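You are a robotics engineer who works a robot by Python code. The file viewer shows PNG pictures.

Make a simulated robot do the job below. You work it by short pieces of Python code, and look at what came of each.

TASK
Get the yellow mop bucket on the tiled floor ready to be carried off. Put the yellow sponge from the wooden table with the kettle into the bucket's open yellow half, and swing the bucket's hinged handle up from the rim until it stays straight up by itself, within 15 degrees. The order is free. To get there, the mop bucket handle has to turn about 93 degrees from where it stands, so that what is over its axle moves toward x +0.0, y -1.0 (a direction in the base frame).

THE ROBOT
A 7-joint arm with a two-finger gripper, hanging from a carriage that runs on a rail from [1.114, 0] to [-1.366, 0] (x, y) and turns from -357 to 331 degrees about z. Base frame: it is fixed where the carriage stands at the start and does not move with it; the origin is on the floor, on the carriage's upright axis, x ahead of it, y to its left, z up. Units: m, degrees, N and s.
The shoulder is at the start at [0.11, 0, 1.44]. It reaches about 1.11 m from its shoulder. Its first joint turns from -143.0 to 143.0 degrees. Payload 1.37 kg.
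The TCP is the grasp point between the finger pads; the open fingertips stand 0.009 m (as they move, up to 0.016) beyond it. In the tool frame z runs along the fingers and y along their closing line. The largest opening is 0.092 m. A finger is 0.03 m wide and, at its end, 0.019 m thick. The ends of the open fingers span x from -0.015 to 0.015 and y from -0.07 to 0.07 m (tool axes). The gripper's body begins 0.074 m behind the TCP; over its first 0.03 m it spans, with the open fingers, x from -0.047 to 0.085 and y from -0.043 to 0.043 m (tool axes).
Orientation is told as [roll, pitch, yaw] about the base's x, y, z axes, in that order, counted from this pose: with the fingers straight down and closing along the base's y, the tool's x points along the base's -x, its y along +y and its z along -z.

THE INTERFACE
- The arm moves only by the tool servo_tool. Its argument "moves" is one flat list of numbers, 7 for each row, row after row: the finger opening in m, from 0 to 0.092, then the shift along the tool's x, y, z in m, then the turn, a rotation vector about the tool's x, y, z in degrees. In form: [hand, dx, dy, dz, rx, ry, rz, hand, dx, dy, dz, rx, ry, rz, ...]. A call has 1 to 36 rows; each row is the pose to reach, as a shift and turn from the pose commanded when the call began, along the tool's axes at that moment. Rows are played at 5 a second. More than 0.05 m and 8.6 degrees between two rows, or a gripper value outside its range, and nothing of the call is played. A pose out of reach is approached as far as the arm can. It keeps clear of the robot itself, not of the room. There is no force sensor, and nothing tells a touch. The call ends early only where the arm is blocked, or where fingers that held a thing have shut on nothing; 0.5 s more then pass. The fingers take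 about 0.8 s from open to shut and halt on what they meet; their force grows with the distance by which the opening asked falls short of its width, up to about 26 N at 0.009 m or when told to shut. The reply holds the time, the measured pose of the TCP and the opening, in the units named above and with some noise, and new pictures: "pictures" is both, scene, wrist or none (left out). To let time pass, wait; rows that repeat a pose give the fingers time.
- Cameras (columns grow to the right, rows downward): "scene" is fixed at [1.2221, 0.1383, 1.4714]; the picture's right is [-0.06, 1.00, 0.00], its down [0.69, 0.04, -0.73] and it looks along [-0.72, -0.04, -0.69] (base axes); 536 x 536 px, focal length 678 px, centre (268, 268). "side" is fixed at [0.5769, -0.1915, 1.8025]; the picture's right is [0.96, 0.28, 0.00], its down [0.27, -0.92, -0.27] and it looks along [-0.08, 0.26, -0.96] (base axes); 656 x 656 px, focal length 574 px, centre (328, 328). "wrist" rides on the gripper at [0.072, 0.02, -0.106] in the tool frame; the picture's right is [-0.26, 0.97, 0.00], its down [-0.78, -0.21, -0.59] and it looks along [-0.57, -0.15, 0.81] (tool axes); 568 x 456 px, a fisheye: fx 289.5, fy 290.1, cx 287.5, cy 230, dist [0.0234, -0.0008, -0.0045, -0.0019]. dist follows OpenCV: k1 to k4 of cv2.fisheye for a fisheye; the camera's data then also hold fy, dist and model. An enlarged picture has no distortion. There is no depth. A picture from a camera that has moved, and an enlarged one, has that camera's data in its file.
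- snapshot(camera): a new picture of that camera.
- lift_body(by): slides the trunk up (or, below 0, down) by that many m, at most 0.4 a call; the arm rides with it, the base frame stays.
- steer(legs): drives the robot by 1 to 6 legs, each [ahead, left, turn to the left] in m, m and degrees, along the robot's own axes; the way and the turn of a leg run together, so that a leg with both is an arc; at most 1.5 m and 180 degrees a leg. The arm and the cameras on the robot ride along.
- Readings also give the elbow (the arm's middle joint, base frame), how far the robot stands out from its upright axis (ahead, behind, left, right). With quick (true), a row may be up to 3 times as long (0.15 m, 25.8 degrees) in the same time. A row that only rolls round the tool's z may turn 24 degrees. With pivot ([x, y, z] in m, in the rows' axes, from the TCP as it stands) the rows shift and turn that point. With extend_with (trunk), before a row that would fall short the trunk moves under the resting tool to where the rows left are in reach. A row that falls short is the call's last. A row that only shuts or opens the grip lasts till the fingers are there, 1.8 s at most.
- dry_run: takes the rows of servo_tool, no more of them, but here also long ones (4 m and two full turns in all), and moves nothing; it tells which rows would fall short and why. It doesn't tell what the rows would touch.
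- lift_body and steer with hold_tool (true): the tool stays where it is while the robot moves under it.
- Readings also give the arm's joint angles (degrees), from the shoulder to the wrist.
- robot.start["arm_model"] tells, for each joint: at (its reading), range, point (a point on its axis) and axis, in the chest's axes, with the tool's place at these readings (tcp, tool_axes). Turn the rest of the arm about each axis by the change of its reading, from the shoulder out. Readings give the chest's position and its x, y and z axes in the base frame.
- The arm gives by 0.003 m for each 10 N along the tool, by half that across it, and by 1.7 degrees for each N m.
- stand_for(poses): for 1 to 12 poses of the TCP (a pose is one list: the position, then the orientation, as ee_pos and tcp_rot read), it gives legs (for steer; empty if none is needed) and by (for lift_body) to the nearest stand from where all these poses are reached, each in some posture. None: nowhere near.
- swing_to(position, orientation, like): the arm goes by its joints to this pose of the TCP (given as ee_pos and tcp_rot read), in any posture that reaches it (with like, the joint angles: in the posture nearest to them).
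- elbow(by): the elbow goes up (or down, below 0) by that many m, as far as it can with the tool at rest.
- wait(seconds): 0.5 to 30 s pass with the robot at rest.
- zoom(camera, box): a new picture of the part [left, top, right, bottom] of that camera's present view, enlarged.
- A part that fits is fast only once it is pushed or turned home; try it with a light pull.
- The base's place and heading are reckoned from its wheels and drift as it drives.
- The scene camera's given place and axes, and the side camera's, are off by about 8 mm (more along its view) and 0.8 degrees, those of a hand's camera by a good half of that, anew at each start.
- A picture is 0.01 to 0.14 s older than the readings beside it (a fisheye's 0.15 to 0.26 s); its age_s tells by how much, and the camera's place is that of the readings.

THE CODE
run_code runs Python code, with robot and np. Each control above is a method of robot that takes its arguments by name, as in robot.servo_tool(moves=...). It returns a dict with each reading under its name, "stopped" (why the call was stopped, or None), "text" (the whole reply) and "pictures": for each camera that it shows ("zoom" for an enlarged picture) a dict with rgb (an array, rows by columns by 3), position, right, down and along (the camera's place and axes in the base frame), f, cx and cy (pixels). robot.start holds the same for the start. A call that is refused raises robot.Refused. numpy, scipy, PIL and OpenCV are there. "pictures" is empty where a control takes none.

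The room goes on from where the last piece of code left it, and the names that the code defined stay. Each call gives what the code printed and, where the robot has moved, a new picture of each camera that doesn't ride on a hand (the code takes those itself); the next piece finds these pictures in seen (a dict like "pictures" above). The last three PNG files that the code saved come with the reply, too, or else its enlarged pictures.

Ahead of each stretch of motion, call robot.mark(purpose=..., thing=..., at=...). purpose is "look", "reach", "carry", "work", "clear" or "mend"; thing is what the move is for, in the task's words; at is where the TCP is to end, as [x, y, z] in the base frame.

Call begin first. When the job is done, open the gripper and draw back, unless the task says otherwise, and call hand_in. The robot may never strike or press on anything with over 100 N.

Request:
begin()

```text
The code runs in /workdir/runs/start0.
time_s: 0.0
ee_pos: [0.7767, 0.1819, 1.2148]
tcp_rot: [0.0, 0.0, 0.0]
width: 0.0919
joint angles: [-37.7, 37.3, 14.2, 2.0, -11.6, -39.0, 5.7]
elbow: [0.5541, 0.1585, 1.4352]
trunk travel left (down, up): [-0.432, 0.149]
robot x, y, heading: [-0.0022, -0.0013, -0.1]
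stands out: [0.835, 0.14, 0.252, 0.113]
chest position: [0.0004, 0.0015, 1.3551]
chest axes: [[1.0, 0.0, 0.0], [0.0, 1.0, 0.0], [0.0, 0.0, 1.0]]
at 0 s; pictures: scene, side
```

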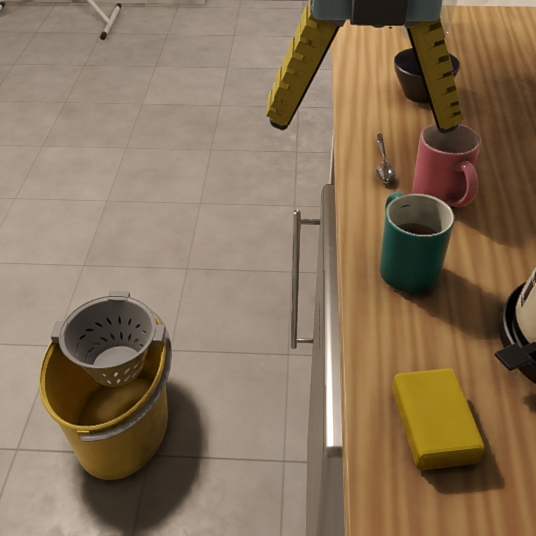

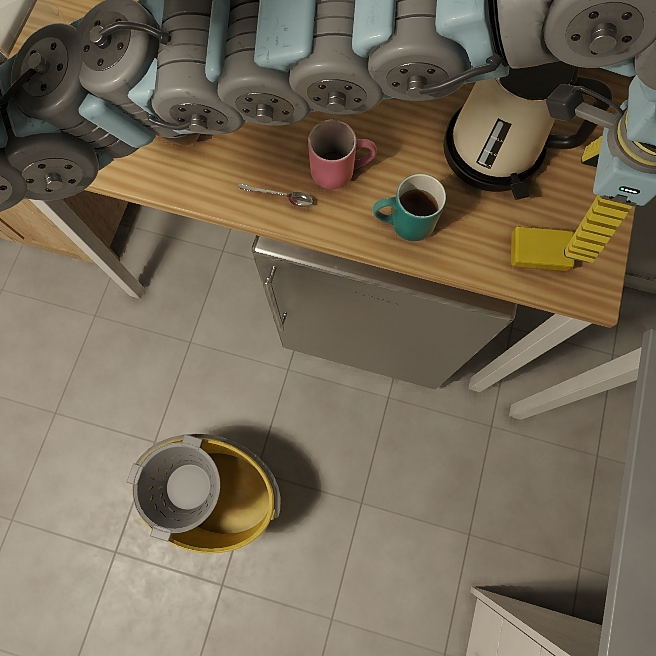

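```python
import json
from PIL import Image
print({k:v for k,v in robot.start.items() if k!='pictures'})
for k,v in robot.start['pictures'].items():
    print(k,{a:b for a,b in v.items() if a!='rgb'})
z1=robot.zoom(camera='scene',box=[20,280,200,490]); Image.fromarray(z1['pictures']['zoom']['rgb']).save('z1.png')
z2=robot.zoom(camera='side',box=[120,410,300,570]); Image.fromarray(z2['pictures']['zoom']['rgb']).save('z2.png')
print({a:b for a,b in z1['pictures']['zoom'].items() if a!='rgb'}, z1['pictures']['zoom']['rgb'].shape)
print({a:b for a,b in z2['pictures']['zoom'].items() if a!='rgb'}, z2['pictures']['zoom']['rgb'].shape)
w=robot.snapshot(camera='wrist'); Image.fromarray(w['pictures']['wrist']['rgb']).save('w0.png')
print({a:b for a,b in w['pictures']['wrist'].items() if a!='rgb'})
```

```text
{'stopped': None, 'text': 'time_s: 0.0\nee_pos: [0.7767, 0.1819, 1.2148]\ntcp_rot: [0.0, 0.0, 0.0]\nwidth: 0.0919\njoint angles: [-37.7, 37.3, 14.2, 2.0, -11.6, -39.0, 5.7]\nelbow: [0.5541, 0.1585, 1.4352]\ntrunk travel left (down, up): [-0.432, 0.149]\nrobot x, y, heading: [-0.0022, -0.0013, -0.1]\nstands out: [0.835, 0.14, 0.252, 0.113]\nchest position: [0.0004, 0.0015, 1.3551]\nchest axes: [[1.0, 0.0, 0.0], [0.0, 1.0, 0.0], [0.0, 0.0, 1.0]]', 'time_s': 0.0, 'ee_pos': [0.7767, 0.1819, 1.2148], 'tcp_rot': [0.0, 0.0, 0.0], 'width': 0.0919, 'joint angles': [-37.7, 37.3, 14.2, 2.0, -11.6, -39.0, 5.7], 'elbow': [0.5541, 0.1585, 1.4352], 'trunk travel left (down, up)': [-0.432, 0.149], 'robot x, y, heading': [-0.0022, -0.0013, -0.1], 'stands out': [0.835, 0.14, 0.252, 0.113], 'chest position': [0.0004, 0.0015, 1.3551], 'chest axes': [[1.0, 0.0, 0.0], [0.0, 1.0, 0.0], [0.0, 0.0, 1.0]], 'arm_model': {'at': [-37.68, 37.34, 14.19, 2.01, -11.57, -39.04, 5.66], 'range': [[-141.0, 141.0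], [-24.0, 37.0], [-36.0, 36.0], [-17.0, 37.0], [-164.0, 164.0], [-39.0, 39.0], [-172.0, 172.0]], 'point': [[0.11, 0.0, 0.085], [0.1948, 0.0655, -0.0722], [0.3035, 0.1283, -0.0219], [0.554, 0.1584, 0.0812], [0.6144, 0.1644, 0.1123], [0.7774, 0.1808, 0.073], [0.7774, 0.1808, 0.013]], 'axis': [[0.0, 0.0, -1.0], [1.8336, -2.3745, 0.0], [0.5935, 0.4583, -1.8541], [0.7563, -3.8627, -0.7127], [0.8855, 0.0892, 0.456], [0.3004, -2.9849, 0.0008], [0.0001, -0.0003, -1.0]], 'slides': [False, False, False, False, False, False, False], 'tcp': [0.7775, 0.1808, -0.14], 'tool_axes': [[-1.0, -0.0015, -0.0001], [-0.0015, 1.0, -0.0003], [0.0001, -0.0003, -1.0]]}}
scene {'position': array([1.2221, 0.1383, 1.4714]), 'right': array([-0.055 ,  0.9985,  0.    ]), 'down': array([ 0.6873,  0.0378, -0.7254]), 'along': array([-0.7243, -0.0399, -0.6884]), 'f': 677.9, 'cx': 268.0, 'cy': 268.0, 'age_s': 0.029}
wrist {'position': array([0.7055, 0.1992, 1.3221]), 'right': array([0.2601, 0.9656, 0.0016]), 'down': array([ 0.7789, -0.2108,  0.5906]), 'along': array([ 0.5706, -0.1523, -0.807 ]), 'f': 289.5, 'cx': 287.5, 'cy': 230.0, 'fy': 290.1, 'dist': array([ 0.0234, -0.0008, -0.0045, -0.0019]), 'model': 'fisheye', 'age_s': 0.239}
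side {'position': array([ 0.5769, -0.1915,  1.8025]), 'right': array([0.9605, 0.2782, 0.    ]), 'down': array([ 0.2678, -0.9247, -0.2706]), 'along': array([-0.0753,  0.2599, -0.9627]), 'f': 574.3, 'cx': 328.0, 'cy': 328.0, 'age_s': 0.032}
{'position': array([1.2221, 0.1383, 1.4714]), 'right': array([-0.055 ,  0.9985,  0.    ]), 'down': array([ 0.6873,  0.0378, -0.7254]), 'along': array([-0.7243, -0.0399, -0.6884]), 'f': 1730.1, 'cx': 671.3, 'cy': -30.6, 'age_s': 0.029} (536, 536, 3)
{'position': array([ 0.5769, -0.1915,  1.8025]), 'right': array([0.9605, 0.2782, 0.    ]), 'down': array([ 0.2678, -0.9247, -0.2706]), 'along': array([-0.0753,  0.2599, -0.9627]), 'f': 2093.2, 'cx': 758.0, 'cy': -262.4, 'age_s': 0.032} (656, 656, 3)
{'position': array([0.7055, 0.1992, 1.3221]), 'right': array([0.2601, 0.9656, 0.0016]), 'down': array([ 0.7789, -0.2108,  0.5906]), 'along': array([ 0.5706, -0.1523, -0.807 ]), 'f': 289.5, 'cx': 287.5, 'cy': 230.0, 'fy': 290.1, 'dist': array([ 0.0234, -0.0008, -0.0045, -0.0019]), 'model': 'fisheye', 'age_s': 0.239}
at 0 s; pictures: z1.png, z2.png, w0.png
```

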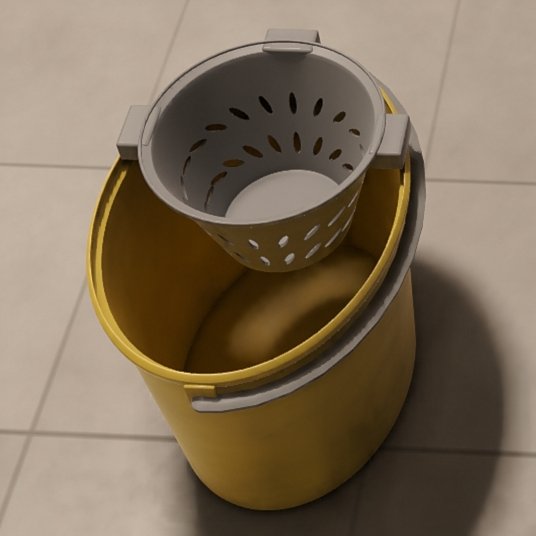

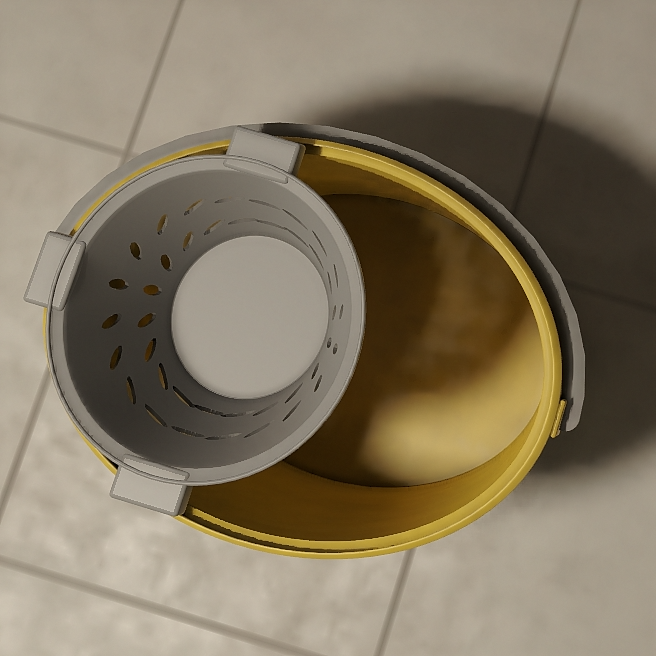

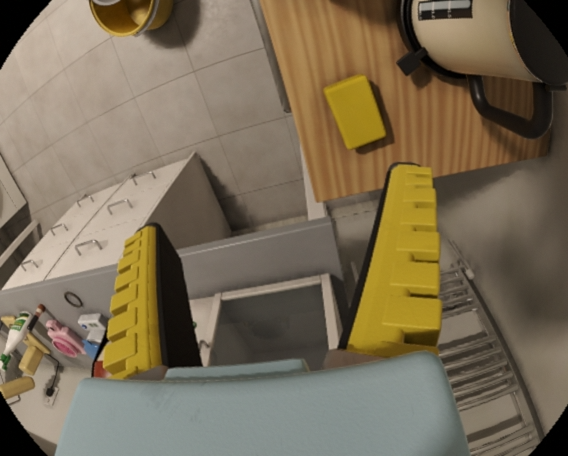

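```python
import cv2
def ray(c,u,v):
    if c.get('model')=='fisheye':
        K=np.array([[c['f'],0,c['cx']],[0,c['fy'],c['cy']],[0,0,1]])
        p=cv2.fisheye.undistortPoints(np.array([[[u,v]]],float),K,np.array(c['dist'],float))[0,0]
        x,y=p
    else:
        x=(u-c['cx'])/c['f']; y=(v-c['cy'])/c.get('fy',c['f'])
    d=np.array(c['along'])+x*np.array(c['right'])+y*np.array(c['down'])
    return np.array(c['position']),d/np.linalg.norm(d)
def tri(*rs):
    A=np.zeros((3,3));b=np.zeros(3)
    for o,d in rs:
        M=np.eye(3)-np.outer(d,d);A+=M;b+=M@o
    p=np.linalg.solve(A,b)
    return p,[round(float(np.linalg.norm(np.cross(p-o,d))),4) for o,d in rs]
def onz(r,z):
    o,d=r; return o+d*(z-o[2])/d[2]
def proj(c,P):
    P=np.atleast_2d(P)-np.array(c['position'])
    X=np.stack([P@c['right'],P@c['down'],P@c['along']],1)
    if c.get('model')=='fisheye':
        r=np.hypot(X[:,0],X[:,1]); th=np.arctan2(r,X[:,2]); k=c['dist']
        td=th*(1+k[0]*th**2+k[1]*th**4+k[2]*th**6+k[3]*th**8)
        return np.stack([c['cx']+c['f']*td*X[:,0]/r,c['cy']+c['fy']*td*X[:,1]/r],1)
    return np.stack([c['cx']+c['f']*X[:,0]/X[:,2],c['cy']+c.get('fy',c['f'])*X[:,1]/X[:,2]],1)
def zoom(cam,box,name):
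    z=robot.zoom(camera=cam,box=box)['pictures']['zoom']; Image.fromarray(z['rgb']).save(name); return z
Z1=z1['pictures']['zoom'];Z2=z2['pictures']['zoom'];W0=w['pictures']['wrist']
S1=zoom('scene',[375,355,500,480],'s1.png')
S2=zoom('side',[495,195,595,295],'s2.png')
S3=zoom('wrist',[305,60,405,160],'s3.png')
print(S3['rgb'].shape)
```

```text
(568, 568, 3)
at 0 s; pictures: s1.png, s2.png, s3.png
```

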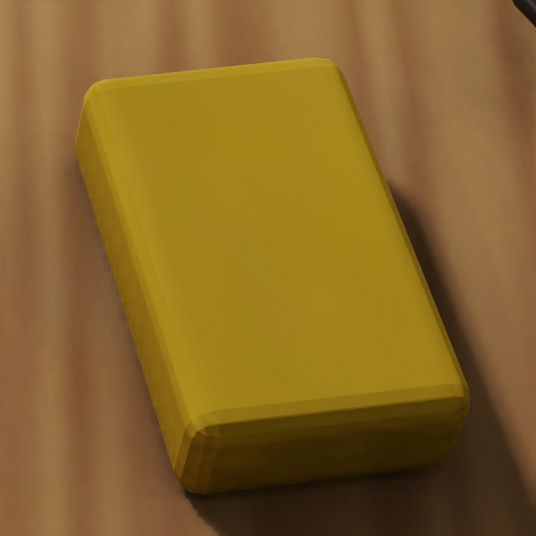

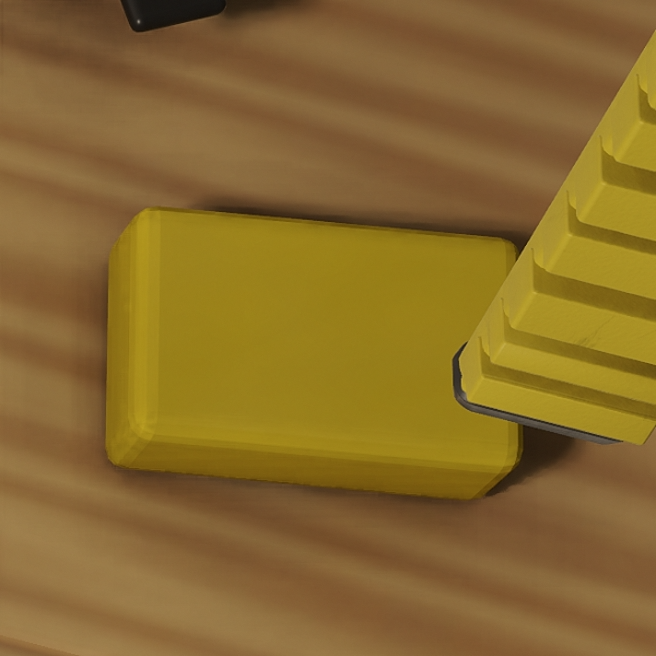

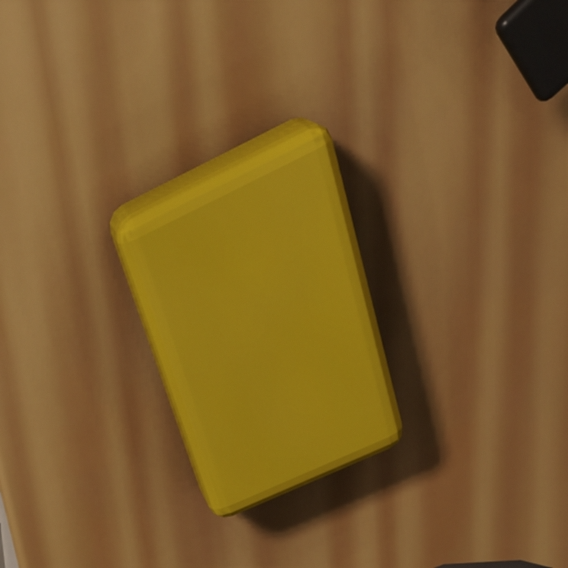

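```python
np.set_printoptions(precision=4,suppress=True)
cs={'A':((98,88),(140,428),(125,238)),'B':((333,64),(152,213),(326,143)),'C':((462,393),(515,243),(396,435)),'D':((203,425),(512,458),(222,508))}
SP={}
for k,(a,b,c) in cs.items():
    p,e=tri(ray(S1,*a),ray(S2,*b),ray(S3,*c)); SP[k]=p
    print(k,p,e,tri(ray(S1,*a),ray(S2,*b)),tri(ray(S1,*a),ray(S3,*c)))
print(np.mean(list(SP.values()),0), SP['B']-SP['A'],SP['D']-SP['A'])
print('bottom D',tri(ray(S1,192,490),ray(S2,482,495)))
print('hinge tab +x',tri(ray(Z1,200,389),ray(Z2,559,418)))
print('handle end',tri(ray(Z1,194,403),ray(Z2,570,430)))
print('tab -x outer corners',tri(ray(Z1,267,30),ray(Z2,24,299)),tri(ray(Z1,318,31),ray(Z2,50,232)))
print('tab +y',tri(ray(Z1,408,115),ray(Z2,235,126)),tri(ray(Z1,402,154),ray(Z2,304,146)))
print('tab -y',tri(ray(Z1,131,106),ray(Z2,110,496)),tri(ray(Z1,118,145),ray(Z2,177,516)))
H1=zoom('scene',[65,400,135,460],'h1.png')
H2=zoom('scene',[135,310,195,400],'h2.png')
H3=zoom('side',[235,460,305,530],'h3.png')
```

```text
A [0.7815 0.2443 0.9098] [0.0049, 0.0074, 0.0096] (array([0.7783, 0.2514, 0.9029]), [0.0018, 0.0018]) (array([0.7851, 0.2416, 0.9105]), [0.0065, 0.0065])
B [0.7723 0.3031 0.9101] [0.0033, 0.0074, 0.0087] (array([0.7692, 0.3095, 0.9052]), [0.0024, 0.0024]) (array([0.7755, 0.3001, 0.9106]), [0.0052, 0.0052])
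C [0.8624 0.3185 0.9116] [0.0034, 0.0081, 0.0091] (array([0.8608, 0.3254, 0.907 ]), [0.0033, 0.0033]) (array([0.865 , 0.3154, 0.9101]), [0.0054, 0.0054])
D [0.8722 0.2608 0.9106] [0.0041, 0.0076, 0.0089] (array([0.8708, 0.2674, 0.905 ]), [0.003, 0.003]) (array([0.8749, 0.2579, 0.9091]), [0.0056, 0.0056])
[0.8221 0.2817 0.9105] [-0.0092  0.0588  0.0003] [0.0907 0.0165 0.0008]
bottom D (array([0.8729, 0.268 , 0.8807]), [0.0024, 0.0024])
hinge tab +x (array([ 0.459 , -0.2891,  0.2549]), [0.0015, 0.0015])
handle end (array([ 0.4679, -0.2942,  0.2472]), [0.0024, 0.0024])
tab -x outer corners (array([ 0.0762, -0.3163,  0.2808]), [0.0012, 0.0012]) (array([ 0.077 , -0.2673,  0.2825]), [0.0023, 0.0023])
tab +y (array([ 0.1775, -0.1623,  0.2812]), [0.0011, 0.0011]) (array([ 0.2304, -0.1601,  0.2874]), [0.0031, 0.0031])
tab -y (array([ 0.1803, -0.4208,  0.2804]), [0.0023, 0.0023]) (array([ 0.2289, -0.4193,  0.2816]), [0.003, 0.003])
at 0 s; pictures: h1.png, h2.png, h3.png
```

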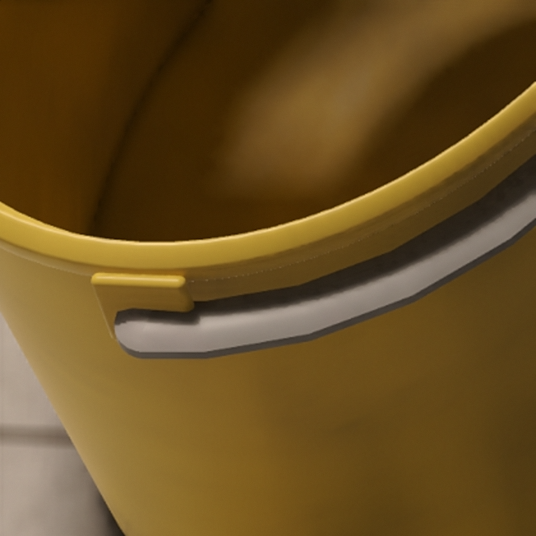

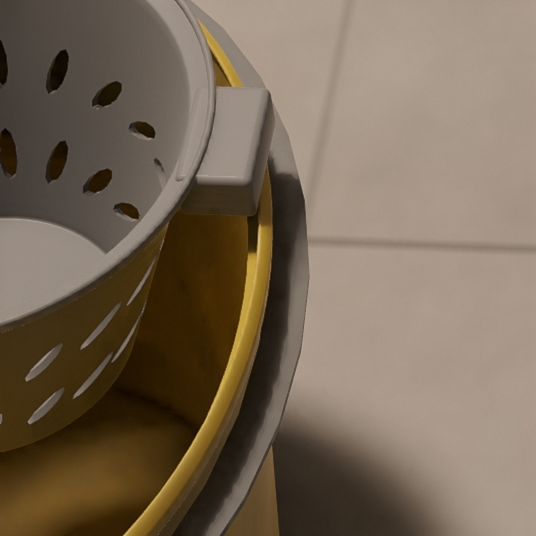

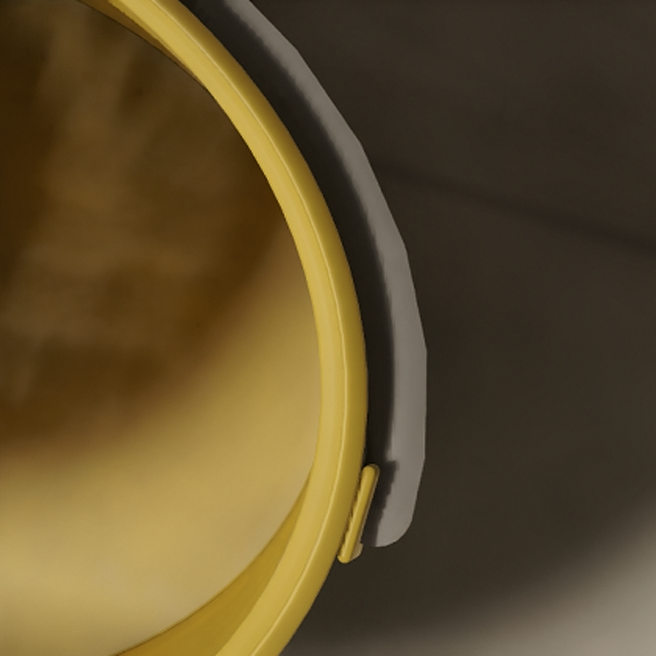

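```python
from scipy.spatial.transform import Rotation as Rot, Slerp
from scipy.optimize import least_squares
R0=np.diag([-1.,1,-1])
def Rrpy(r): return Rot.from_euler('xyz',r,degrees=True).as_matrix()@R0
def rpyR(R): return Rot.from_matrix(R@R0.T).as_euler('xyz',degrees=True)
L=0.0682
def fk(q,chest=(0,0,1.3551)):
    q=np.radians(q); p=np.array(chest)+[0.11,0,0.085]; R=np.eye(3); pts=[p.copy()]
    seq=[((0,0,-1),0,0.085)]+[((0,-1,0),1,L)]*3+[((-1,0,0),2,L)]*2+[((0,-1,0),3,L)]*4+[((0,0,-1),4,0.0605)]+[((0,-1,0),5,L)]*2+[((0,-1,0),5,0.06),((0,0,-1),6,0.153)]
    for ax,i,l in seq:
        R=R@Rot.from_rotvec(np.array(ax)*q[i]).as_matrix(); p=p+R@[0,0,-l]; pts.append(p.copy())
    return p,R@R0,np.array(pts)
am=robot.start['arm_model']
p,R,pts=fk(am['at'],(0,0,0)); print(p,R); print(pts)
SC=robot.start['pictures']['scene'];SD=robot.start['pictures']['side']
print('table edge',onz(ray(SD,90,190),0.875),onz(ray(SD,615,323),0.875),onz(ray(SC,345,520),0.875),onz(ray(SC,333,60),0.875))
print('fridge top corners',tri(ray(SC,324,186),ray(SD,253,249)),tri(ray(SC,328,452),ray(SD,513,318)))
print('fridge bottom',onz(ray(SD,283,347),0.03),onz(ray(SD,438,388),0.03))
print('fridge handle',tri(ray(SC,297,211),ray(SD,267,281)),tri(ray(SC,294,347),ray(SD,281,330)))
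print('table leg foot',onz(ray(SD,138,296),0.0),onz(ray(SD,474,391),0.0))
print('cabinet corner',onz(ray(SD,473,587),0.0))
rim2=[(563,370),(556,320),(531,268),(490,218),(430,175),(370,151),(310,139),(200,139),(130,173),(85,216),(43,320),(215,538),(270,553),(340,558),(420,545),(490,510),(535,460)]
P=np.array([onz(ray(Z2,*a),0.258) for a in rim2]); print(P)
rim1=[(86,260),(92,215),(110,175),(95,305),(130,357),(170,378),(240,377),(300,351),(350,310),(390,255),(409,200)]
P1=np.array([onz(ray(Z1,*a),0.258) for a in rim1]); print(P1)
def ell(x,P):
    c,s=np.cos(x[4]),np.sin(x[4]); d=P[:,:2]-x[:2]; u=d@[c,s]; v=d@[-s,c]; return (np.hypot(u/x[2],v/x[3])-1)*0.16
for Q in (P,P1):
    s=least_squares(ell,[0.27,-0.29,0.19,0.145,0],args=(Q,)); print(s.x,np.abs(s.fun).max())
print('handle outer side',np.array([onz(ray(Z2,*a),0.24) for a in [(585,370),(578,320),(548,260),(505,208),(440,164),(380,139),(320,126),(265,123),(200,131),(130,160),(85,197)]]))
print('handle outer scene',np.array([onz(ray(H2,*a),0.24) for a in [(309,270),(303,340),(280,430),(303,190),(283,130),(250,65)]]))
print('wringer',np.array([onz(ray(Z2,*a),0.283) for a in [(366,315),(358,370),(325,435),(345,240),(48,320),(205,484),(205,155)]]))
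print('wringer bottom',tri(ray(Z1,285,215),ray(Z2,250,317)))
print('bottom',np.array([onz(ray(Z2,*a),0.01) for a in [(400,487),(470,474),(530,430),(300,468),(350,194),(420,205)]]))
```

```text
[ 0.7773  0.1808 -0.1401] [[-1.     -0.0014  0.0005]
 [-0.0014  1.     -0.0002]
 [-0.0005 -0.0002 -1.    ]]
[[ 0.11    0.      0.085 ]
 [ 0.11    0.      0.    ]
 [ 0.1427  0.0253 -0.0542]
 [ 0.1948  0.0655 -0.0722]
 [ 0.2448  0.1041 -0.0467]
 [ 0.3036  0.1284 -0.0219]
 [ 0.3674  0.1367  0.0006]
 [ 0.4305  0.1445  0.0253]
 [ 0.4928  0.1517  0.0522]
 [ 0.5541  0.1584  0.0812]
 [ 0.6145  0.1645  0.1123]
 [ 0.6681  0.1699  0.1399]
 [ 0.7345  0.1765  0.1259]
 [ 0.7772  0.1808  0.0729]
 [ 0.7773  0.1808  0.0129]
 [ 0.7773  0.1808 -0.1401]]
table edge [0.0213 0.1875 0.875 ] [0.9655 0.2016 0.875 ] [0.9264 0.1928 0.875 ] [0.018  0.1949 0.875 ]
fridge top corners (array([0.3225, 0.1828, 0.8075]), [0.0027, 0.0027]) (array([0.8153, 0.1846, 0.8099]), [0.0027, 0.0027])
fridge bottom [0.3184 0.187  0.03  ] [0.8213 0.1959 0.03  ]
fridge handle (array([0.3615, 0.1389, 0.7837]), [0.0011, 0.0011]) (array([0.36  , 0.1407, 0.4395]), [0.0014, 0.0014])
table leg foot [-0.1992  0.2258  0.    ] [0.937  0.2248 0.    ]
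cabinet corner [ 1.0554 -0.3359  0.    ]
[[ 0.4529 -0.2586  0.258 ]
 [ 0.4378 -0.2276  0.258 ]
 [ 0.4098 -0.1984  0.258 ]
 [ 0.3707 -0.1733  0.258 ]
 [ 0.3195 -0.1565  0.258 ]
 [ 0.2722 -0.1524  0.258 ]
 [ 0.2275 -0.1564  0.258 ]
 [ 0.1507 -0.1787  0.258 ]
 [ 0.1104 -0.2156  0.258 ]
 [ 0.0901 -0.2531  0.258 ]
 [ 0.0875 -0.329   0.258 ]
 [ 0.2552 -0.4318  0.258 ]
 [ 0.2951 -0.4303  0.258 ]
 [ 0.3426 -0.4199  0.258 ]
 [ 0.3929 -0.3966  0.258 ]
 [ 0.4323 -0.3615  0.258 ]
 [ 0.4523 -0.3215  0.258 ]]
[[ 0.3382 -0.4178  0.258 ]
 [ 0.2894 -0.4273  0.258 ]
 [ 0.2434 -0.4246  0.258 ]
 [ 0.384  -0.3961  0.258 ]
 [ 0.4334 -0.352   0.258 ]
 [ 0.4514 -0.3138  0.258 ]
 [ 0.4473 -0.257   0.258 ]
 [ 0.4199 -0.2133  0.258 ]
 [ 0.3772 -0.1798  0.258 ]
 [ 0.3184 -0.156   0.258 ]
 [ 0.2571 -0.1496  0.258 ]]
[ 0.2691 -0.2915  0.1884  0.14    0.0003] 0.003454914245457523
[ 0.2647 -0.2882  0.1882  0.1386 -0.0422] 0.0013771075840025304
handle outer side [[ 0.4665 -0.255   0.24  ]
 [ 0.4514 -0.2236  0.24  ]
 [ 0.4179 -0.1897  0.24  ]
 [ 0.3766 -0.1633  0.24  ]
 [ 0.321  -0.1466  0.24  ]
 [ 0.2729 -0.1417  0.24  ]
 [ 0.2274 -0.1451  0.24  ]
 [ 0.1877 -0.1543  0.24  ]
 [ 0.1437 -0.1731  0.24  ]
 [ 0.1016 -0.2071  0.24  ]
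 [ 0.0795 -0.2412  0.24  ]]
handle outer scene [[ 0.2331 -0.1398  0.24  ]
 [ 0.2673 -0.1367  0.24  ]
 [ 0.3101 -0.1386  0.24  ]
 [ 0.1928 -0.1486  0.24  ]
 [ 0.162  -0.1617  0.24  ]
 [ 0.1278 -0.1809  0.24  ]]
wringer [[ 0.3113 -0.2607  0.283 ]
 [ 0.318  -0.2972  0.283 ]
 [ 0.3102 -0.3441  0.283 ]
 [ 0.2804 -0.2165  0.283 ]
 [ 0.0988 -0.3258  0.283 ]
 [ 0.2418 -0.3971  0.283 ]
 [ 0.1649 -0.1885  0.283 ]]
wringer bottom (array([ 0.2052, -0.2902,  0.1604]), [0.0022, 0.0022])
bottom [[ 0.3338 -0.3924  0.01  ]
 [ 0.385  -0.3672  0.01  ]
 [ 0.4213 -0.3214  0.01  ]
 [ 0.2513 -0.4011  0.01  ]
 [ 0.2188 -0.1844  0.01  ]
 [ 0.278  -0.1766  0.01  ]]
at 0 s; pictures: none, as the robot has not moved
```

```python
state={'r':robot.start}
def cur():
    r=state['r']; return np.array(r['ee_pos']),Rrpy(r['tcp_rot'])
def rows_from(poses,base=None):
    p0,Rr=base if base is not None else cur(); out=[]
    for h,p,R in poses:
        out+=[float(h)]+list(map(float,Rr.T@(np.array(p)-p0)))+list(map(float,Rot.from_matrix(Rr.T@R).as_rotvec(degrees=True)))
    return out
def show(r):
    print({k:r.get(k) for k in ['stopped','time_s','ee_pos','tcp_rot','width','joint angles','elbow','chest position','trunk travel left (down, up)']})
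def play(poses,base=None,**kw):
    r=robot.servo_tool(moves=rows_from(poses,base),**kw); state['r']=r; show(r); return r
def timed(fn,vmax=0.04,wmax=7.0,ramp=2.5,N=400):
    # fn(s)->(hand,p,R), resampled with eased ends
    ss=np.linspace(0,1,N+1); P=[fn(s) for s in ss]
    d=np.array([max(np.linalg.norm(b[1]-a[1])/vmax,np.degrees(Rot.from_matrix(a[2].T@b[2]).magnitude())/wmax,1e-9) for a,b in zip(P,P[1:])])
    c=np.r_[0,np.cumsum(d)]; n=1
    while True:
        k=np.arange(n); v=np.minimum(1,np.minimum((k+1)/ramp,(n-k)/ramp))
        if v.sum()>=c[-1]: break
        n+=1
    return [fn(float(np.interp(x,c,ss))) for x in np.cumsum(v)/v.sum()*c[-1]]
def bez(pts,s):
    pts=[np.array(p,float) for p in pts]
    while len(pts)>1: pts=[a*(1-s)+b*s for a,b in zip(pts,pts[1:])]
    return pts[0]
def slerp(A,B,s): return A@Rot.from_rotvec(Rot.from_matrix(A.T@B).as_rotvec()*s).as_matrix()
def sm(s,a=0,b=1):
    t=np.clip((s-a)/(b-a),0,1); return t*t*(3-2*t)
p0,Rc=cur(); Rg=Rrpy([0,0,10]); pa=np.array([0.822,0.281,0.985])
path1=timed(lambda s:(0.092,bez([p0,[0.822,0.281,1.12],pa],s),slerp(Rc,Rg,s)))
print(len(path1)); print(robot.dry_run(moves=rows_from(path1+[(0.092,[0.822,0.281,0.895],Rg)]))['text'])
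for ps in ([[0.38,-0.29,0.12,0,0,-90]],[[0.38,-0.29,0.12,0,0,90]],[[0.267,-0.14,0.24,-90,0,0]],[[0.267,-0.14,0.24,-70,0,0],[0.267,-0.29,0.40,0,0,0],[0.38,-0.29,0.12,0,0,-90]]):
    print(ps,robot.stand_for(poses=ps)['text'])
G1=zoom('scene',[250,0,480,150],'g1.png'); G2=zoom('side',[520,40,656,270],'g2.png')
```

```text
9
would fall short: row 3, 4, 5, 6, 7, 8, 9, 10 (row 3: joint 6 at its end (1 is at the shoulder); short by 0.012 m and 0.0 degrees; no clear posture reaches the last pose from here; it does with the tool turned by [12.0, -9.0, 0.0] degrees about the base axes; with extend_with the robot looks for a place from which the rows are in reach)
[[0.38, -0.29, 0.12, 0, 0, -90]] legs: [[0.15, 0.0, 0.0]]
by: -0.4
[[0.38, -0.29, 0.12, 0, 0, 90]] legs: [[0.15, 0.0, 0.0]]
by: -0.4
[[0.267, -0.14, 0.24, -90, 0, 0]] legs: []
by: -0.4
[[0.267, -0.14, 0.24, -70, 0, 0], [0.267, -0.29, 0.4, 0, 0, 0], [0.38, -0.29, 0.12, 0, 0, -90]] legs: [[0.0749, 0.0, 0.0]]
by: -0.4
at 0 s; pictures: scene, side, g1.png, g2.png
```

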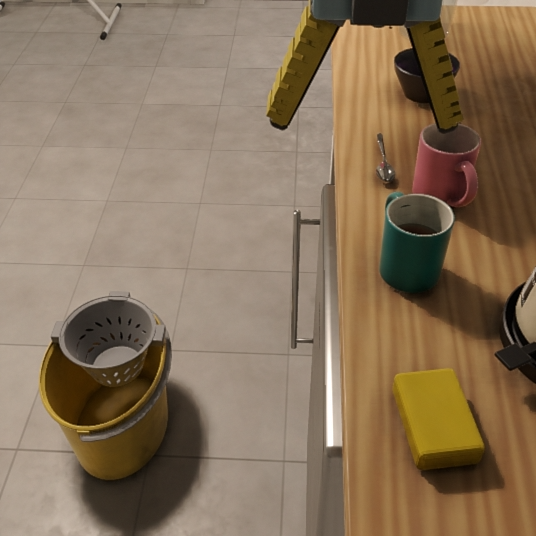

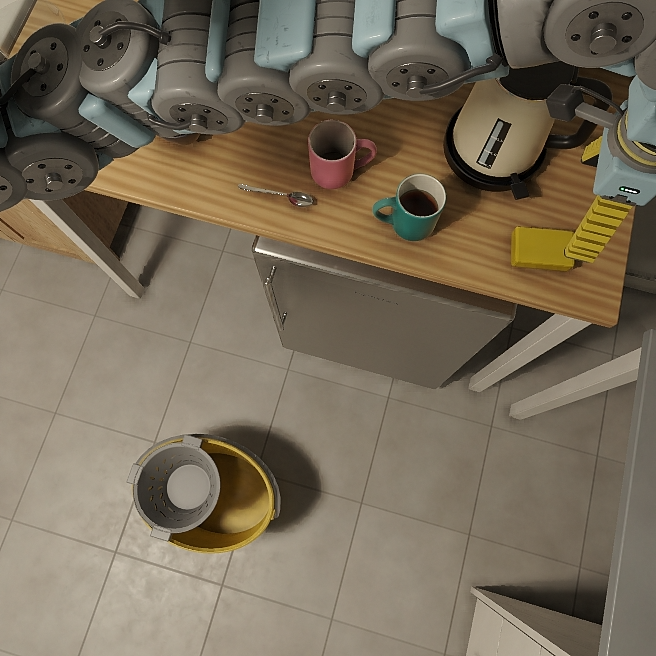

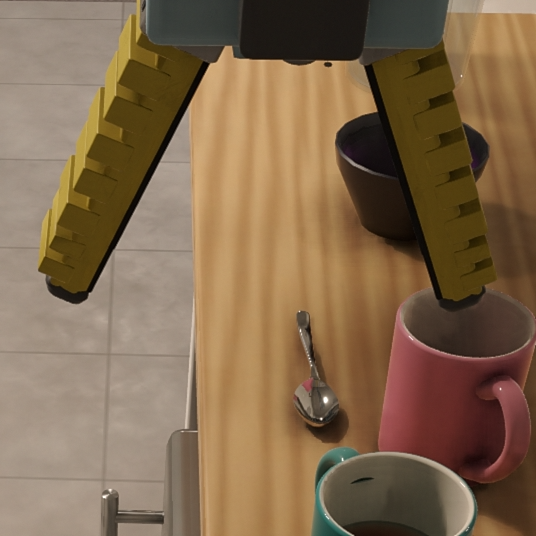

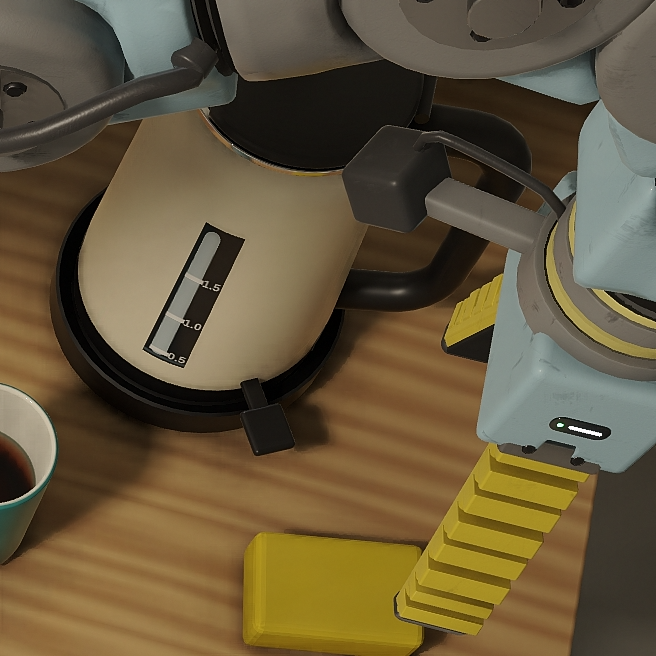

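```python
lo=np.array(am['range'])[:,0];hi=np.array(am['range'])[:,1]
def ik(p,R,chest,q0,wq=1e-5):
    q0=np.clip(q0,lo+1e-3,hi-1e-3)
    wt=np.array([1,3,2,4,1,3,1])**0.5
    def f(q):
        pp,RR,_=fk(q,chest); return np.r_[pp-p,0.2*Rot.from_matrix(RR@R.T).as_rotvec(),wq*wt*(q-q0)]
    s=least_squares(f,q0,bounds=(lo,hi),max_nfev=60); return s.x,np.linalg.norm(s.fun[:6])
def iks(p,R,chest,n=12):
    rng=np.random.default_rng(0); out=[]
    for i in range(n):
        q,e=ik(np.array(p),R,chest,rng.uniform(lo,hi)*0.7); out.append((e,q))
    out.sort(key=lambda a:a[0]); return out
for cx in (0.15,0.2,0.25,0.3):
    q,e=ik(np.array([0.822,0.281,0.895]),Rg,(cx,0,1.355),np.array(am['at'])); print(cx,'sponge',q.round(0),round(e,4))
    q,e=ik(np.array([0.822,0.281,1.05]),Rg,(cx,0,1.355),np.array(am['at'])); print(cx,'above',q.round(0),round(e,4))
    for cz in (0.955,):
        for nm,p,r in (('bucket',[0.38,-0.29,0.12],[0,0,-90]),('h90',[0.267,-0.14,0.24],[-90,0,0]),('h70',[0.267,-0.14,0.24],[-70,0,0]),('up',[0.267,-0.29,0.40],[0,0,0]),('up20',[0.267,-0.29,0.40],[20,0,0])):
            o=iks(p,Rrpy(r),(cx,0,cz),5); print('  ',nm,round(o[0][0],4),o[0][1].round(0),o[1][1].round(0))
```

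```text
0.15 sponge [-78.  28.  34.  -2.   5. -27.  -1.] 0.0
0.15 above [-79.  27.  36.   8.  10. -39.   2.] 0.0005
   bucket 0.0 [  23.   -4.   21.   18. -134.   22. -126.] [-58.   5.  24. -17. -54.  20. 166.]
   h90 0.0 [ 85. -11.  -1.  10.   3.  27. -93.] [117. -11.   4.  10. -22.  28. -80.]
   h70 0.0 [ 88. -16.  -1.  21.   1.  12. -92.] [123. -16.   7.  21. -36.  15. -62.]
   up 0.0038 [ 96.  -0.  36.  37.  81. -35. -40.] [ 96.  -0.  36.  37. -99.  35. 140.]
   up20 0.0026 [ 79.   2.  36.  30.  91. -39. -45.] [ 79.   2.  36.  30. -89.  39. 135.]
0.2 sponge [-75.  37.  36. -10. -24. -20.   7.] 0.0104
0.2 above [-83.  30.  36.   5.  -2. -39.   1.] 0.0285
   bucket 0.0 [  27.   -5.   22.   18. -130.   21. -130.] [  -3.  -10.   28.   16. -108.   16. -114.]
   h90 0.0 [ 85. -11.   2.  10.   7.  27. -88.] [118. -10.   7.  10. -20.  29. -75.]
   h70 0.0 [126. -15.  11.  20. -33.  16. -57.] [114. -15.   9.  20. 159. -14. 115.]
   up 0.0022 [ 106.   -0.   36.   37. -100.   35.  131.] [106.  -0.  36.  37.  80. -35. -49.]
   up20 0.0093 [ 87.   1.  36.  30.  89. -39. -53.] [-124.   -2.  -36.  -17.   87.   39.  108.]
0.25 sponge [-77.  37.  36. -10. -26. -22.  11.] 0.0351
0.25 above [-86.  37.  36.  -1. -24. -35.   3.] 0.0552
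   bucket 0.0 [   2.  -12.   28.   17. -107.   15. -119.] [  32.   -6.   24.   18. -127.   20. -135.]
   h90 0.0 [ 85. -10.   5.   9.  10.  28. -83.] [118.  -8.  10.   8. -18.  30. -71.]
   h70 0.0 [ 91. -16.   9.  20.  12.  13. -83.] [128. -13.  15.  19. -31.  17. -52.]
   up 0.0 [ 117.   -0.   28.   37. -111.   39.  116.] [117.  -0.  28.  37.  69. -39. -64.]
   up20 0.0148 [ 94.   1.  36.  30.  86. -39. -61.] [-116.   -2.  -36.  -17.   84.   39.  100.]
0.3 sponge [-80.  37.  36. -11. -27. -23.  15.] 0.0583
0.3 above [-89.  37.  36.  -1. -26. -37.   6.] 0.0805
   bucket 0.0 [  35.   -7.   25.   18. -122.   19. -142.] [   5.  -13.   28.   17. -104.   14. -125.]
   h90 0.0 [116.  -7.  12.   6. -17.  31. -68.] [ 84. -10.   7.   7.  13.  30. -77.]
   h70 0.0 [ 91. -16.  13.  18.  16.  14. -78.] [129. -12.  17.  17. -30.  18. -49.]
   up 0.0 [ 118.    0.   36.   35. -101.   35.  111.] [122.   0.  28.  36.  68. -39. -74.]
   up20 0.0188 [ 99.   2.  36.  29.  83. -39. -70.] [-110.   -3.  -36.  -17.   80.   39.   92.]
at 0 s; pictures: none, as the robot has not moved
```

```python
import time
AX=np.array([(0,0,-1)]+[(0,-1,0)]*3+[(-1,0,0)]*2+[(0,-1,0)]*4+[(0,0,-1)]+[(0,-1,0)]*3+[(0,0,-1)],float)
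JI=[0,1,1,1,2,2,3,3,3,3,4,5,5,5,6]; LL=[0.085]+[L]*9+[0.0605,L,L,0.06,0.153]
KK=[np.array([[0,-a[2],a[1]],[a[2],0,-a[0]],[-a[1],a[0],0]]) for a in AX]; K2=[k@k for k in KK]; I3=np.eye(3)
JM=np.zeros((15,7)); JM[np.arange(15),JI]=1
def fkj(q,chest):
    q=np.radians(q); s=np.sin(q); c=1-np.cos(q)
    R=I3 if len(chest)<4 else Rot.from_euler('z',chest[3],degrees=True).as_matrix()
    p=np.array(chest[:3])+R@[0.11,0,0.085]; pts=[p]; ax=[]
    for k in range(15):
        ax.append(R@AX[k]); R=R@(I3+s[JI[k]]*KK[k]+c[JI[k]]*K2[k]); p=p-R[:,2]*LL[k]; pts.append(p)
    pts=np.array(pts); ax=np.array(ax)
    J=np.r_[np.cross(ax,p-pts[:-1]).T,0.2*ax.T]@JM
    return p,R@R0,pts,J
WT=1/np.array([1,3,2,4,1,3,1.])**0.5
def ik(p,R,chest,q0,it=60,m=0):
    q=np.clip(np.array(q0,float),lo+m,hi-m)
    for i in range(it):
        pp,RR,_,J=fkj(q,chest); e=np.r_[p-pp,0.2*cv2.Rodrigues(R@RR.T)[0][:,0]]; n=np.linalg.norm(e)
        if n<2e-4: break
        e=e*min(1,0.08/n); w=WT.copy()
        for k in range(4):
            Jw=J*w; dq=w*(Jw.T@np.linalg.solve(Jw@Jw.T+(1e-4+0.05*min(n,0.08))*np.eye(6),e))
            bl=((q<=lo+m+1e-6)&(dq<0))|((q>=hi-m-1e-6)&(dq>0))
            if not bl.any(): break
            w[bl]=0
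        q=np.clip(q+np.degrees(dq),lo+m,hi-m)
    return q,n
t=time.time()
Rv=Rrpy([0,0,0])
rhos=np.arange(0,0.85,0.05); print('     ',' '.join('%4.2f'%r for r in rhos))
for d in np.arange(0.1,1.05,0.05):
    row=[]
    for r in rhos:
        e=min(ik(np.array([0.11+r,0,-d]),Rv,(0,0,0),q0,40)[1] for q0 in ([0,0,0,25,0,-30,0],[-45,15,30,20,20,-30,0]))
        row.append('  # ' if e<1e-3 else '  . ')
    print('%4.2f'%d,' '.join(row))
print(time.time()-t)
```

```text
0.00 0.05 0.10 0.15 0.20 0.25 0.30 0.35 0.40 0.45 0.50 0.55 0.60 0.65 0.70 0.75 0.80
0.10   .    .    .    .    .    .    .    .    .    .    .    .    .    .    .    .    . 
0.15   .    .    .    .    .    .    .    .    .    .    .    .    .    .    #    .    . 
0.20   .    .    .    .    .    .    .    .    .    .    .    .    .    #    #    .    . 
0.25   .    .    .    .    .    .    .    .    .    .    .    .    .    #    #    .    . 
0.30   .    .    .    .    .    .    .    .    .    .    .    .    .    #    #    .    . 
0.35   .    .    .    .    .    .    .    .    .    .    .    .    .    #    #    .    . 
0.40   .    .    .    .    .    .    .    .    .    .    .    .    .    #    #    .    . 
0.45   .    .    .    .    .    .    .    #    .    .    .    #    #    #    #    .    . 
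0.50   .    .    .    .    .    .    .    #    #    #    #    #    #    #    #    .    . 
0.55   .    .    .    .    .    .    #    #    #    #    #    #    #    #    .    .    . 
0.60   .    .    .    .    .    .    #    #    #    #    #    #    #    #    .    .    . 
0.65   .    .    .    .    #    #    #    #    #    #    #    #    #    .    .    .    . 
0.70   .    .    #    #    #    #    #    #    #    #    #    #    #    .    .    .    . 
0.75   #    #    #    #    #    #    #    #    #    #    #    #    .    .    .    .    . 
0.80   #    #    #    #    #    #    #    #    #    #    #    .    .    .    .    .    . 
0.85   #    #    #    #    #    #    #    #    #    #    .    .    .    .    .    .    . 
0.90   #    #    #    #    #    #    #    #    #    .    .    .    .    .    .    .    . 
0.95   #    #    #    #    #    #    #    .    .    .    .    .    .    .    .    .    . 
1.00   #    #    #    #    .    .    .    .    .    .    .    .    .    .    .    .    . 
3.8445680141448975
at 0 s; pictures: none, as the robot has not moved
```

```python
boxes={'table':([-0.3,0.188,0.80],[0.97,0.8,0.88]),'fridge':([0.318,0.18,0],[0.82,0.7,0.82]),'fh':([0.352,0.132,0.43],[0.37,0.19,0.79]),'leg':([-0.24,0.2,0],[-0.18,0.27,0.85]),'cab':([1.03,-1,0],[1.5,0.3,0.95])}
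def clear(pts,r=0.06):
    pts=pts[:-1]; P=np.r_[pts,(pts[1:]+pts[:-1])/2]; best=(9,'')
    for k,(a,b) in boxes.items():
        d=np.linalg.norm(np.maximum(0,np.maximum(np.array(a)-P,P-np.array(b))),axis=1).min()-r
        best=min(best,(round(float(d),3),k))
    return best
def sim(poses,chest,q,verbose=False):
    em=0;cm=(9,'');jm=0
    for h,p,R in poses:
        q2,e=ik(np.array(p),R,chest,q); c=clear(fkj(q2,chest)[2]); jm=max(jm,np.abs(q2-q).max()); q=q2; em=max(em,e); cm=min(cm,c)
        if verbose: print(np.round(p,3),q.round(0),round(e,4),c)
    return q,round(em,4),cm,round(jm)
def whole(cx,dz,yaw,r0=-60,r1=-10):
    q=np.array(am['at']); ch=(cx,0,1.355); ps=p0+[cx,0,0]; pg=np.array([0.822,0.281,0.895]); out=[]
    S=np.linspace(0,1,25)[1:]
    a=sim([(0,bez([ps,[0.822,0.281,1.12],pg],s),slerp(Rc,Rg,s)) for s in S],ch,q); out.append(a)
    Rb=Rrpy([0,0,yaw]); pb=np.array([0.38,-0.29,0.36+dz])
    a=sim([(0,bez([pg,pg+[0,0,0.16],[0.92,0.1,1.0],[0.7,-0.29,0.85],pb],s),slerp(Rg,Rb,sm(s,0.2,1))) for s in S],ch,a[0]); out.append(a)
    ch=(cx,0,1.355-dz)
    a=sim([(0,[0.38,-0.29,z],Rb) for z in np.r_[np.linspace(0.36,0.12,10),np.linspace(0.12,0.33,10)]],ch,a[0]); out.append(a)
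    Rh=Rrpy([r0,0,0]); ph=np.array([0.267,-0.144,0.237]); pp=ph-Rh[:,2]*0.06
    a=sim([(0,bez([[0.38,-0.29,0.33],[0.35,-0.2,0.38],[0.28,-0.1,0.36],pp],s),slerp(Rb,Rh,s)) for s in S]+[(0,ph,Rh)],ch,a[0]); out.append(a)
    a=sim([(0,[0.267,-0.29+0.146*np.cos(np.radians(-3+93*s)),0.245+0.146*np.sin(np.radians(-3+93*s))],Rrpy([r0+(r1-r0)*s,0,0])) for s in S]+[(0,[0.267,-0.28,0.46],Rrpy([r1,0,0]))],ch,a[0]); out.append(a)
    return out
for cx in (0.08,0.12):
  for dz in (0.25,0.3):
    for yaw in (-55,80):
        print(cx,dz,yaw)
        for a in whole(cx,dz,yaw): print('    ',a[0].round(0),a[1:])
```

```text
0.08 0.25 -55
     [-49.  28.  17.   1.   4. -29.   5.] (np.float64(0.0001), (0.108, 'table'), 2)
     [ -9.  22.  36. -17.  54.  -9. -59.] (np.float64(0.0378), (0.132, 'table'), 31)
     [-12.  20.  34. -17.  72. -10. -68.] (np.float64(0.0421), (0.114, 'table'), 72)
     [-134.    5.    8.   -7.   49.  -21.   68.] (np.float64(0.1032), (-0.06, 'fh'), 31)
     [-60.   4.  36. -17.  86. -27. -93.] (np.float64(0.1159), (-0.051, 'fh'), 28)
0.08 0.25 80
     [-49.  28.  17.   1.   4. -29.   5.] (np.float64(0.0001), (0.108, 'table'), 2)
     [  -9.   23.   36.  -17.   33.   -8. -172.] (np.float64(0.0378), (0.132, 'table'), 24)
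     [   8.   23.   26.  -17.   36.   -6. -172.] (np.float64(0.0421), (0.13, 'table'), 48)
     [-74.   8.   3.  -7. 164.  18. -94.] (np.float64(0.3242), (0.021, 'fridge'), 80)
     [ -23.   23.   35.  -17.  139.    9. -172.] (np.float64(0.1588), (-0.06, 'fh'), 26)
0.08 0.3 -55
     [-49.  28.  17.   1.   4. -29.   5.] (np.float64(0.0001), (0.108, 'table'), 2)
     [  2.  26.  36. -17.  18.  -9. -36.] (np.float64(0.0534), (0.132, 'table'), 19)
     [ 117.   24.  -36.  -17.  141.    9. -133.] (np.float64(0.0418), (0.095, 'fh'), 40)
     [ -2.  12.  -8. -15.  93.  24. -62.] (np.float64(0.1307), (-0.06, 'fh'), 36)
     [ -20.   25.   36.  -17.  131.   12. -172.] (np.float64(0.1751), (-0.06, 'fh'), 47)
0.08 0.3 80
     [-49.  28.  17.   1.   4. -29.   5.] (np.float64(0.0001), (0.108, 'table'), 2)
     [   2.   26.   36.  -17.   18.   -9. -171.] (np.float64(0.0534), (0.132, 'table'), 20)
     [  -4.   24.   36.  -17.   27.   -8. -172.] (np.float64(0.0418), (0.119, 'fh'), 25)
     [   6.   16.   36.  -17.   87.  -19. -172.] (np.float64(0.3162), (0.054, 'fh'), 11)
     [  46.   25.   36.  -17.   44.  -18. -172.] (np.float64(0.2826), (0.123, 'fh'), 24)
0.12 0.25 -55
     [-67.  28.  28.  -0.   6. -28.   1.] (np.float64(0.0005), (0.108, 'table'), 5)
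     [ -6.  21.  36. -17.  56. -10. -64.] (np.float64(0.084), (0.132, 'table'), 31)
     [ 63.  -2.   0.  25.   0. -31.  -8.] (np.float64(0.0338), (0.079, 'fh'), 53)
     [  1.  -4.  -7.   9. -87. -24.  66.] (np.float64(0.0001), (0.022, 'fridge'), 6)
     [ 79.  -7.  36.  35.  55. -28. -32.] (np.float64(0.0002), (0.055, 'fh'), 26)
0.12 0.25 80
     [-67.  28.  28.  -0.   6. -28.   1.] (np.float64(0.0005), (0.108, 'table'), 5)
     [  -6.   23.   36.  -17.   31.   -8. -172.] (np.float64(0.084), (0.132, 'table'), 23)
     [  63.   -2.    0.   25.    0.  -31. -143.] (np.float64(0.039), (0.105, 'table'), 30)
     [  76.   -7.   -4.    8.   17.   18. -100.] (np.float64(0.0001), (-0.06, 'table'), 4)
     [  80.   -7.  -27.   35.  -45.  -31. -118.] (np.float64(0.0001), (-0.06, 'fh'), 17)
0.12 0.3 -55
     [-67.  28.  28.  -0.   6. -28.   1.] (np.float64(0.0005), (0.108, 'table'), 5)
     [  7.  25.  36. -17.  20. -10. -42.] (np.float64(0.0981), (0.132, 'table'), 24)
     [-55.   8.  36. -17.  92. -22. -44.] (np.float64(0.051), (0.036, 'fh'), 34)
     [-138.   10.    8.  -15.   57.  -17.   55.] (np.float64(0.1536), (-0.058, 'fridge'), 32)
     [ -58.    1.   36.  -17.   90.  -33. -100.] (np.float64(0.1528), (-0.06, 'fh'), 42)
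0.12 0.3 80
     [-67.  28.  28.  -0.   6. -28.   1.] (np.float64(0.0005), (0.108, 'table'), 5)
     [   6.   26.   36.  -17.   15.  -10. -172.] (np.float64(0.0981), (0.132, 'table'), 24)
     [  -1.   24.   36.  -17.   24.   -9. -172.] (np.float64(0.0513), (0.113, 'fh'), 27)
     [  15.   15.   36.  -17.   85.  -20. -172.] (np.float64(0.3097), (0.052, 'fh'), 15)
     [  54.   26.   36.  -17.   37.  -17. -172.] (np.float64(0.2779), (0.126, 'fh'), 24)
at 0 s; pictures: none, as the robot has not moved
```

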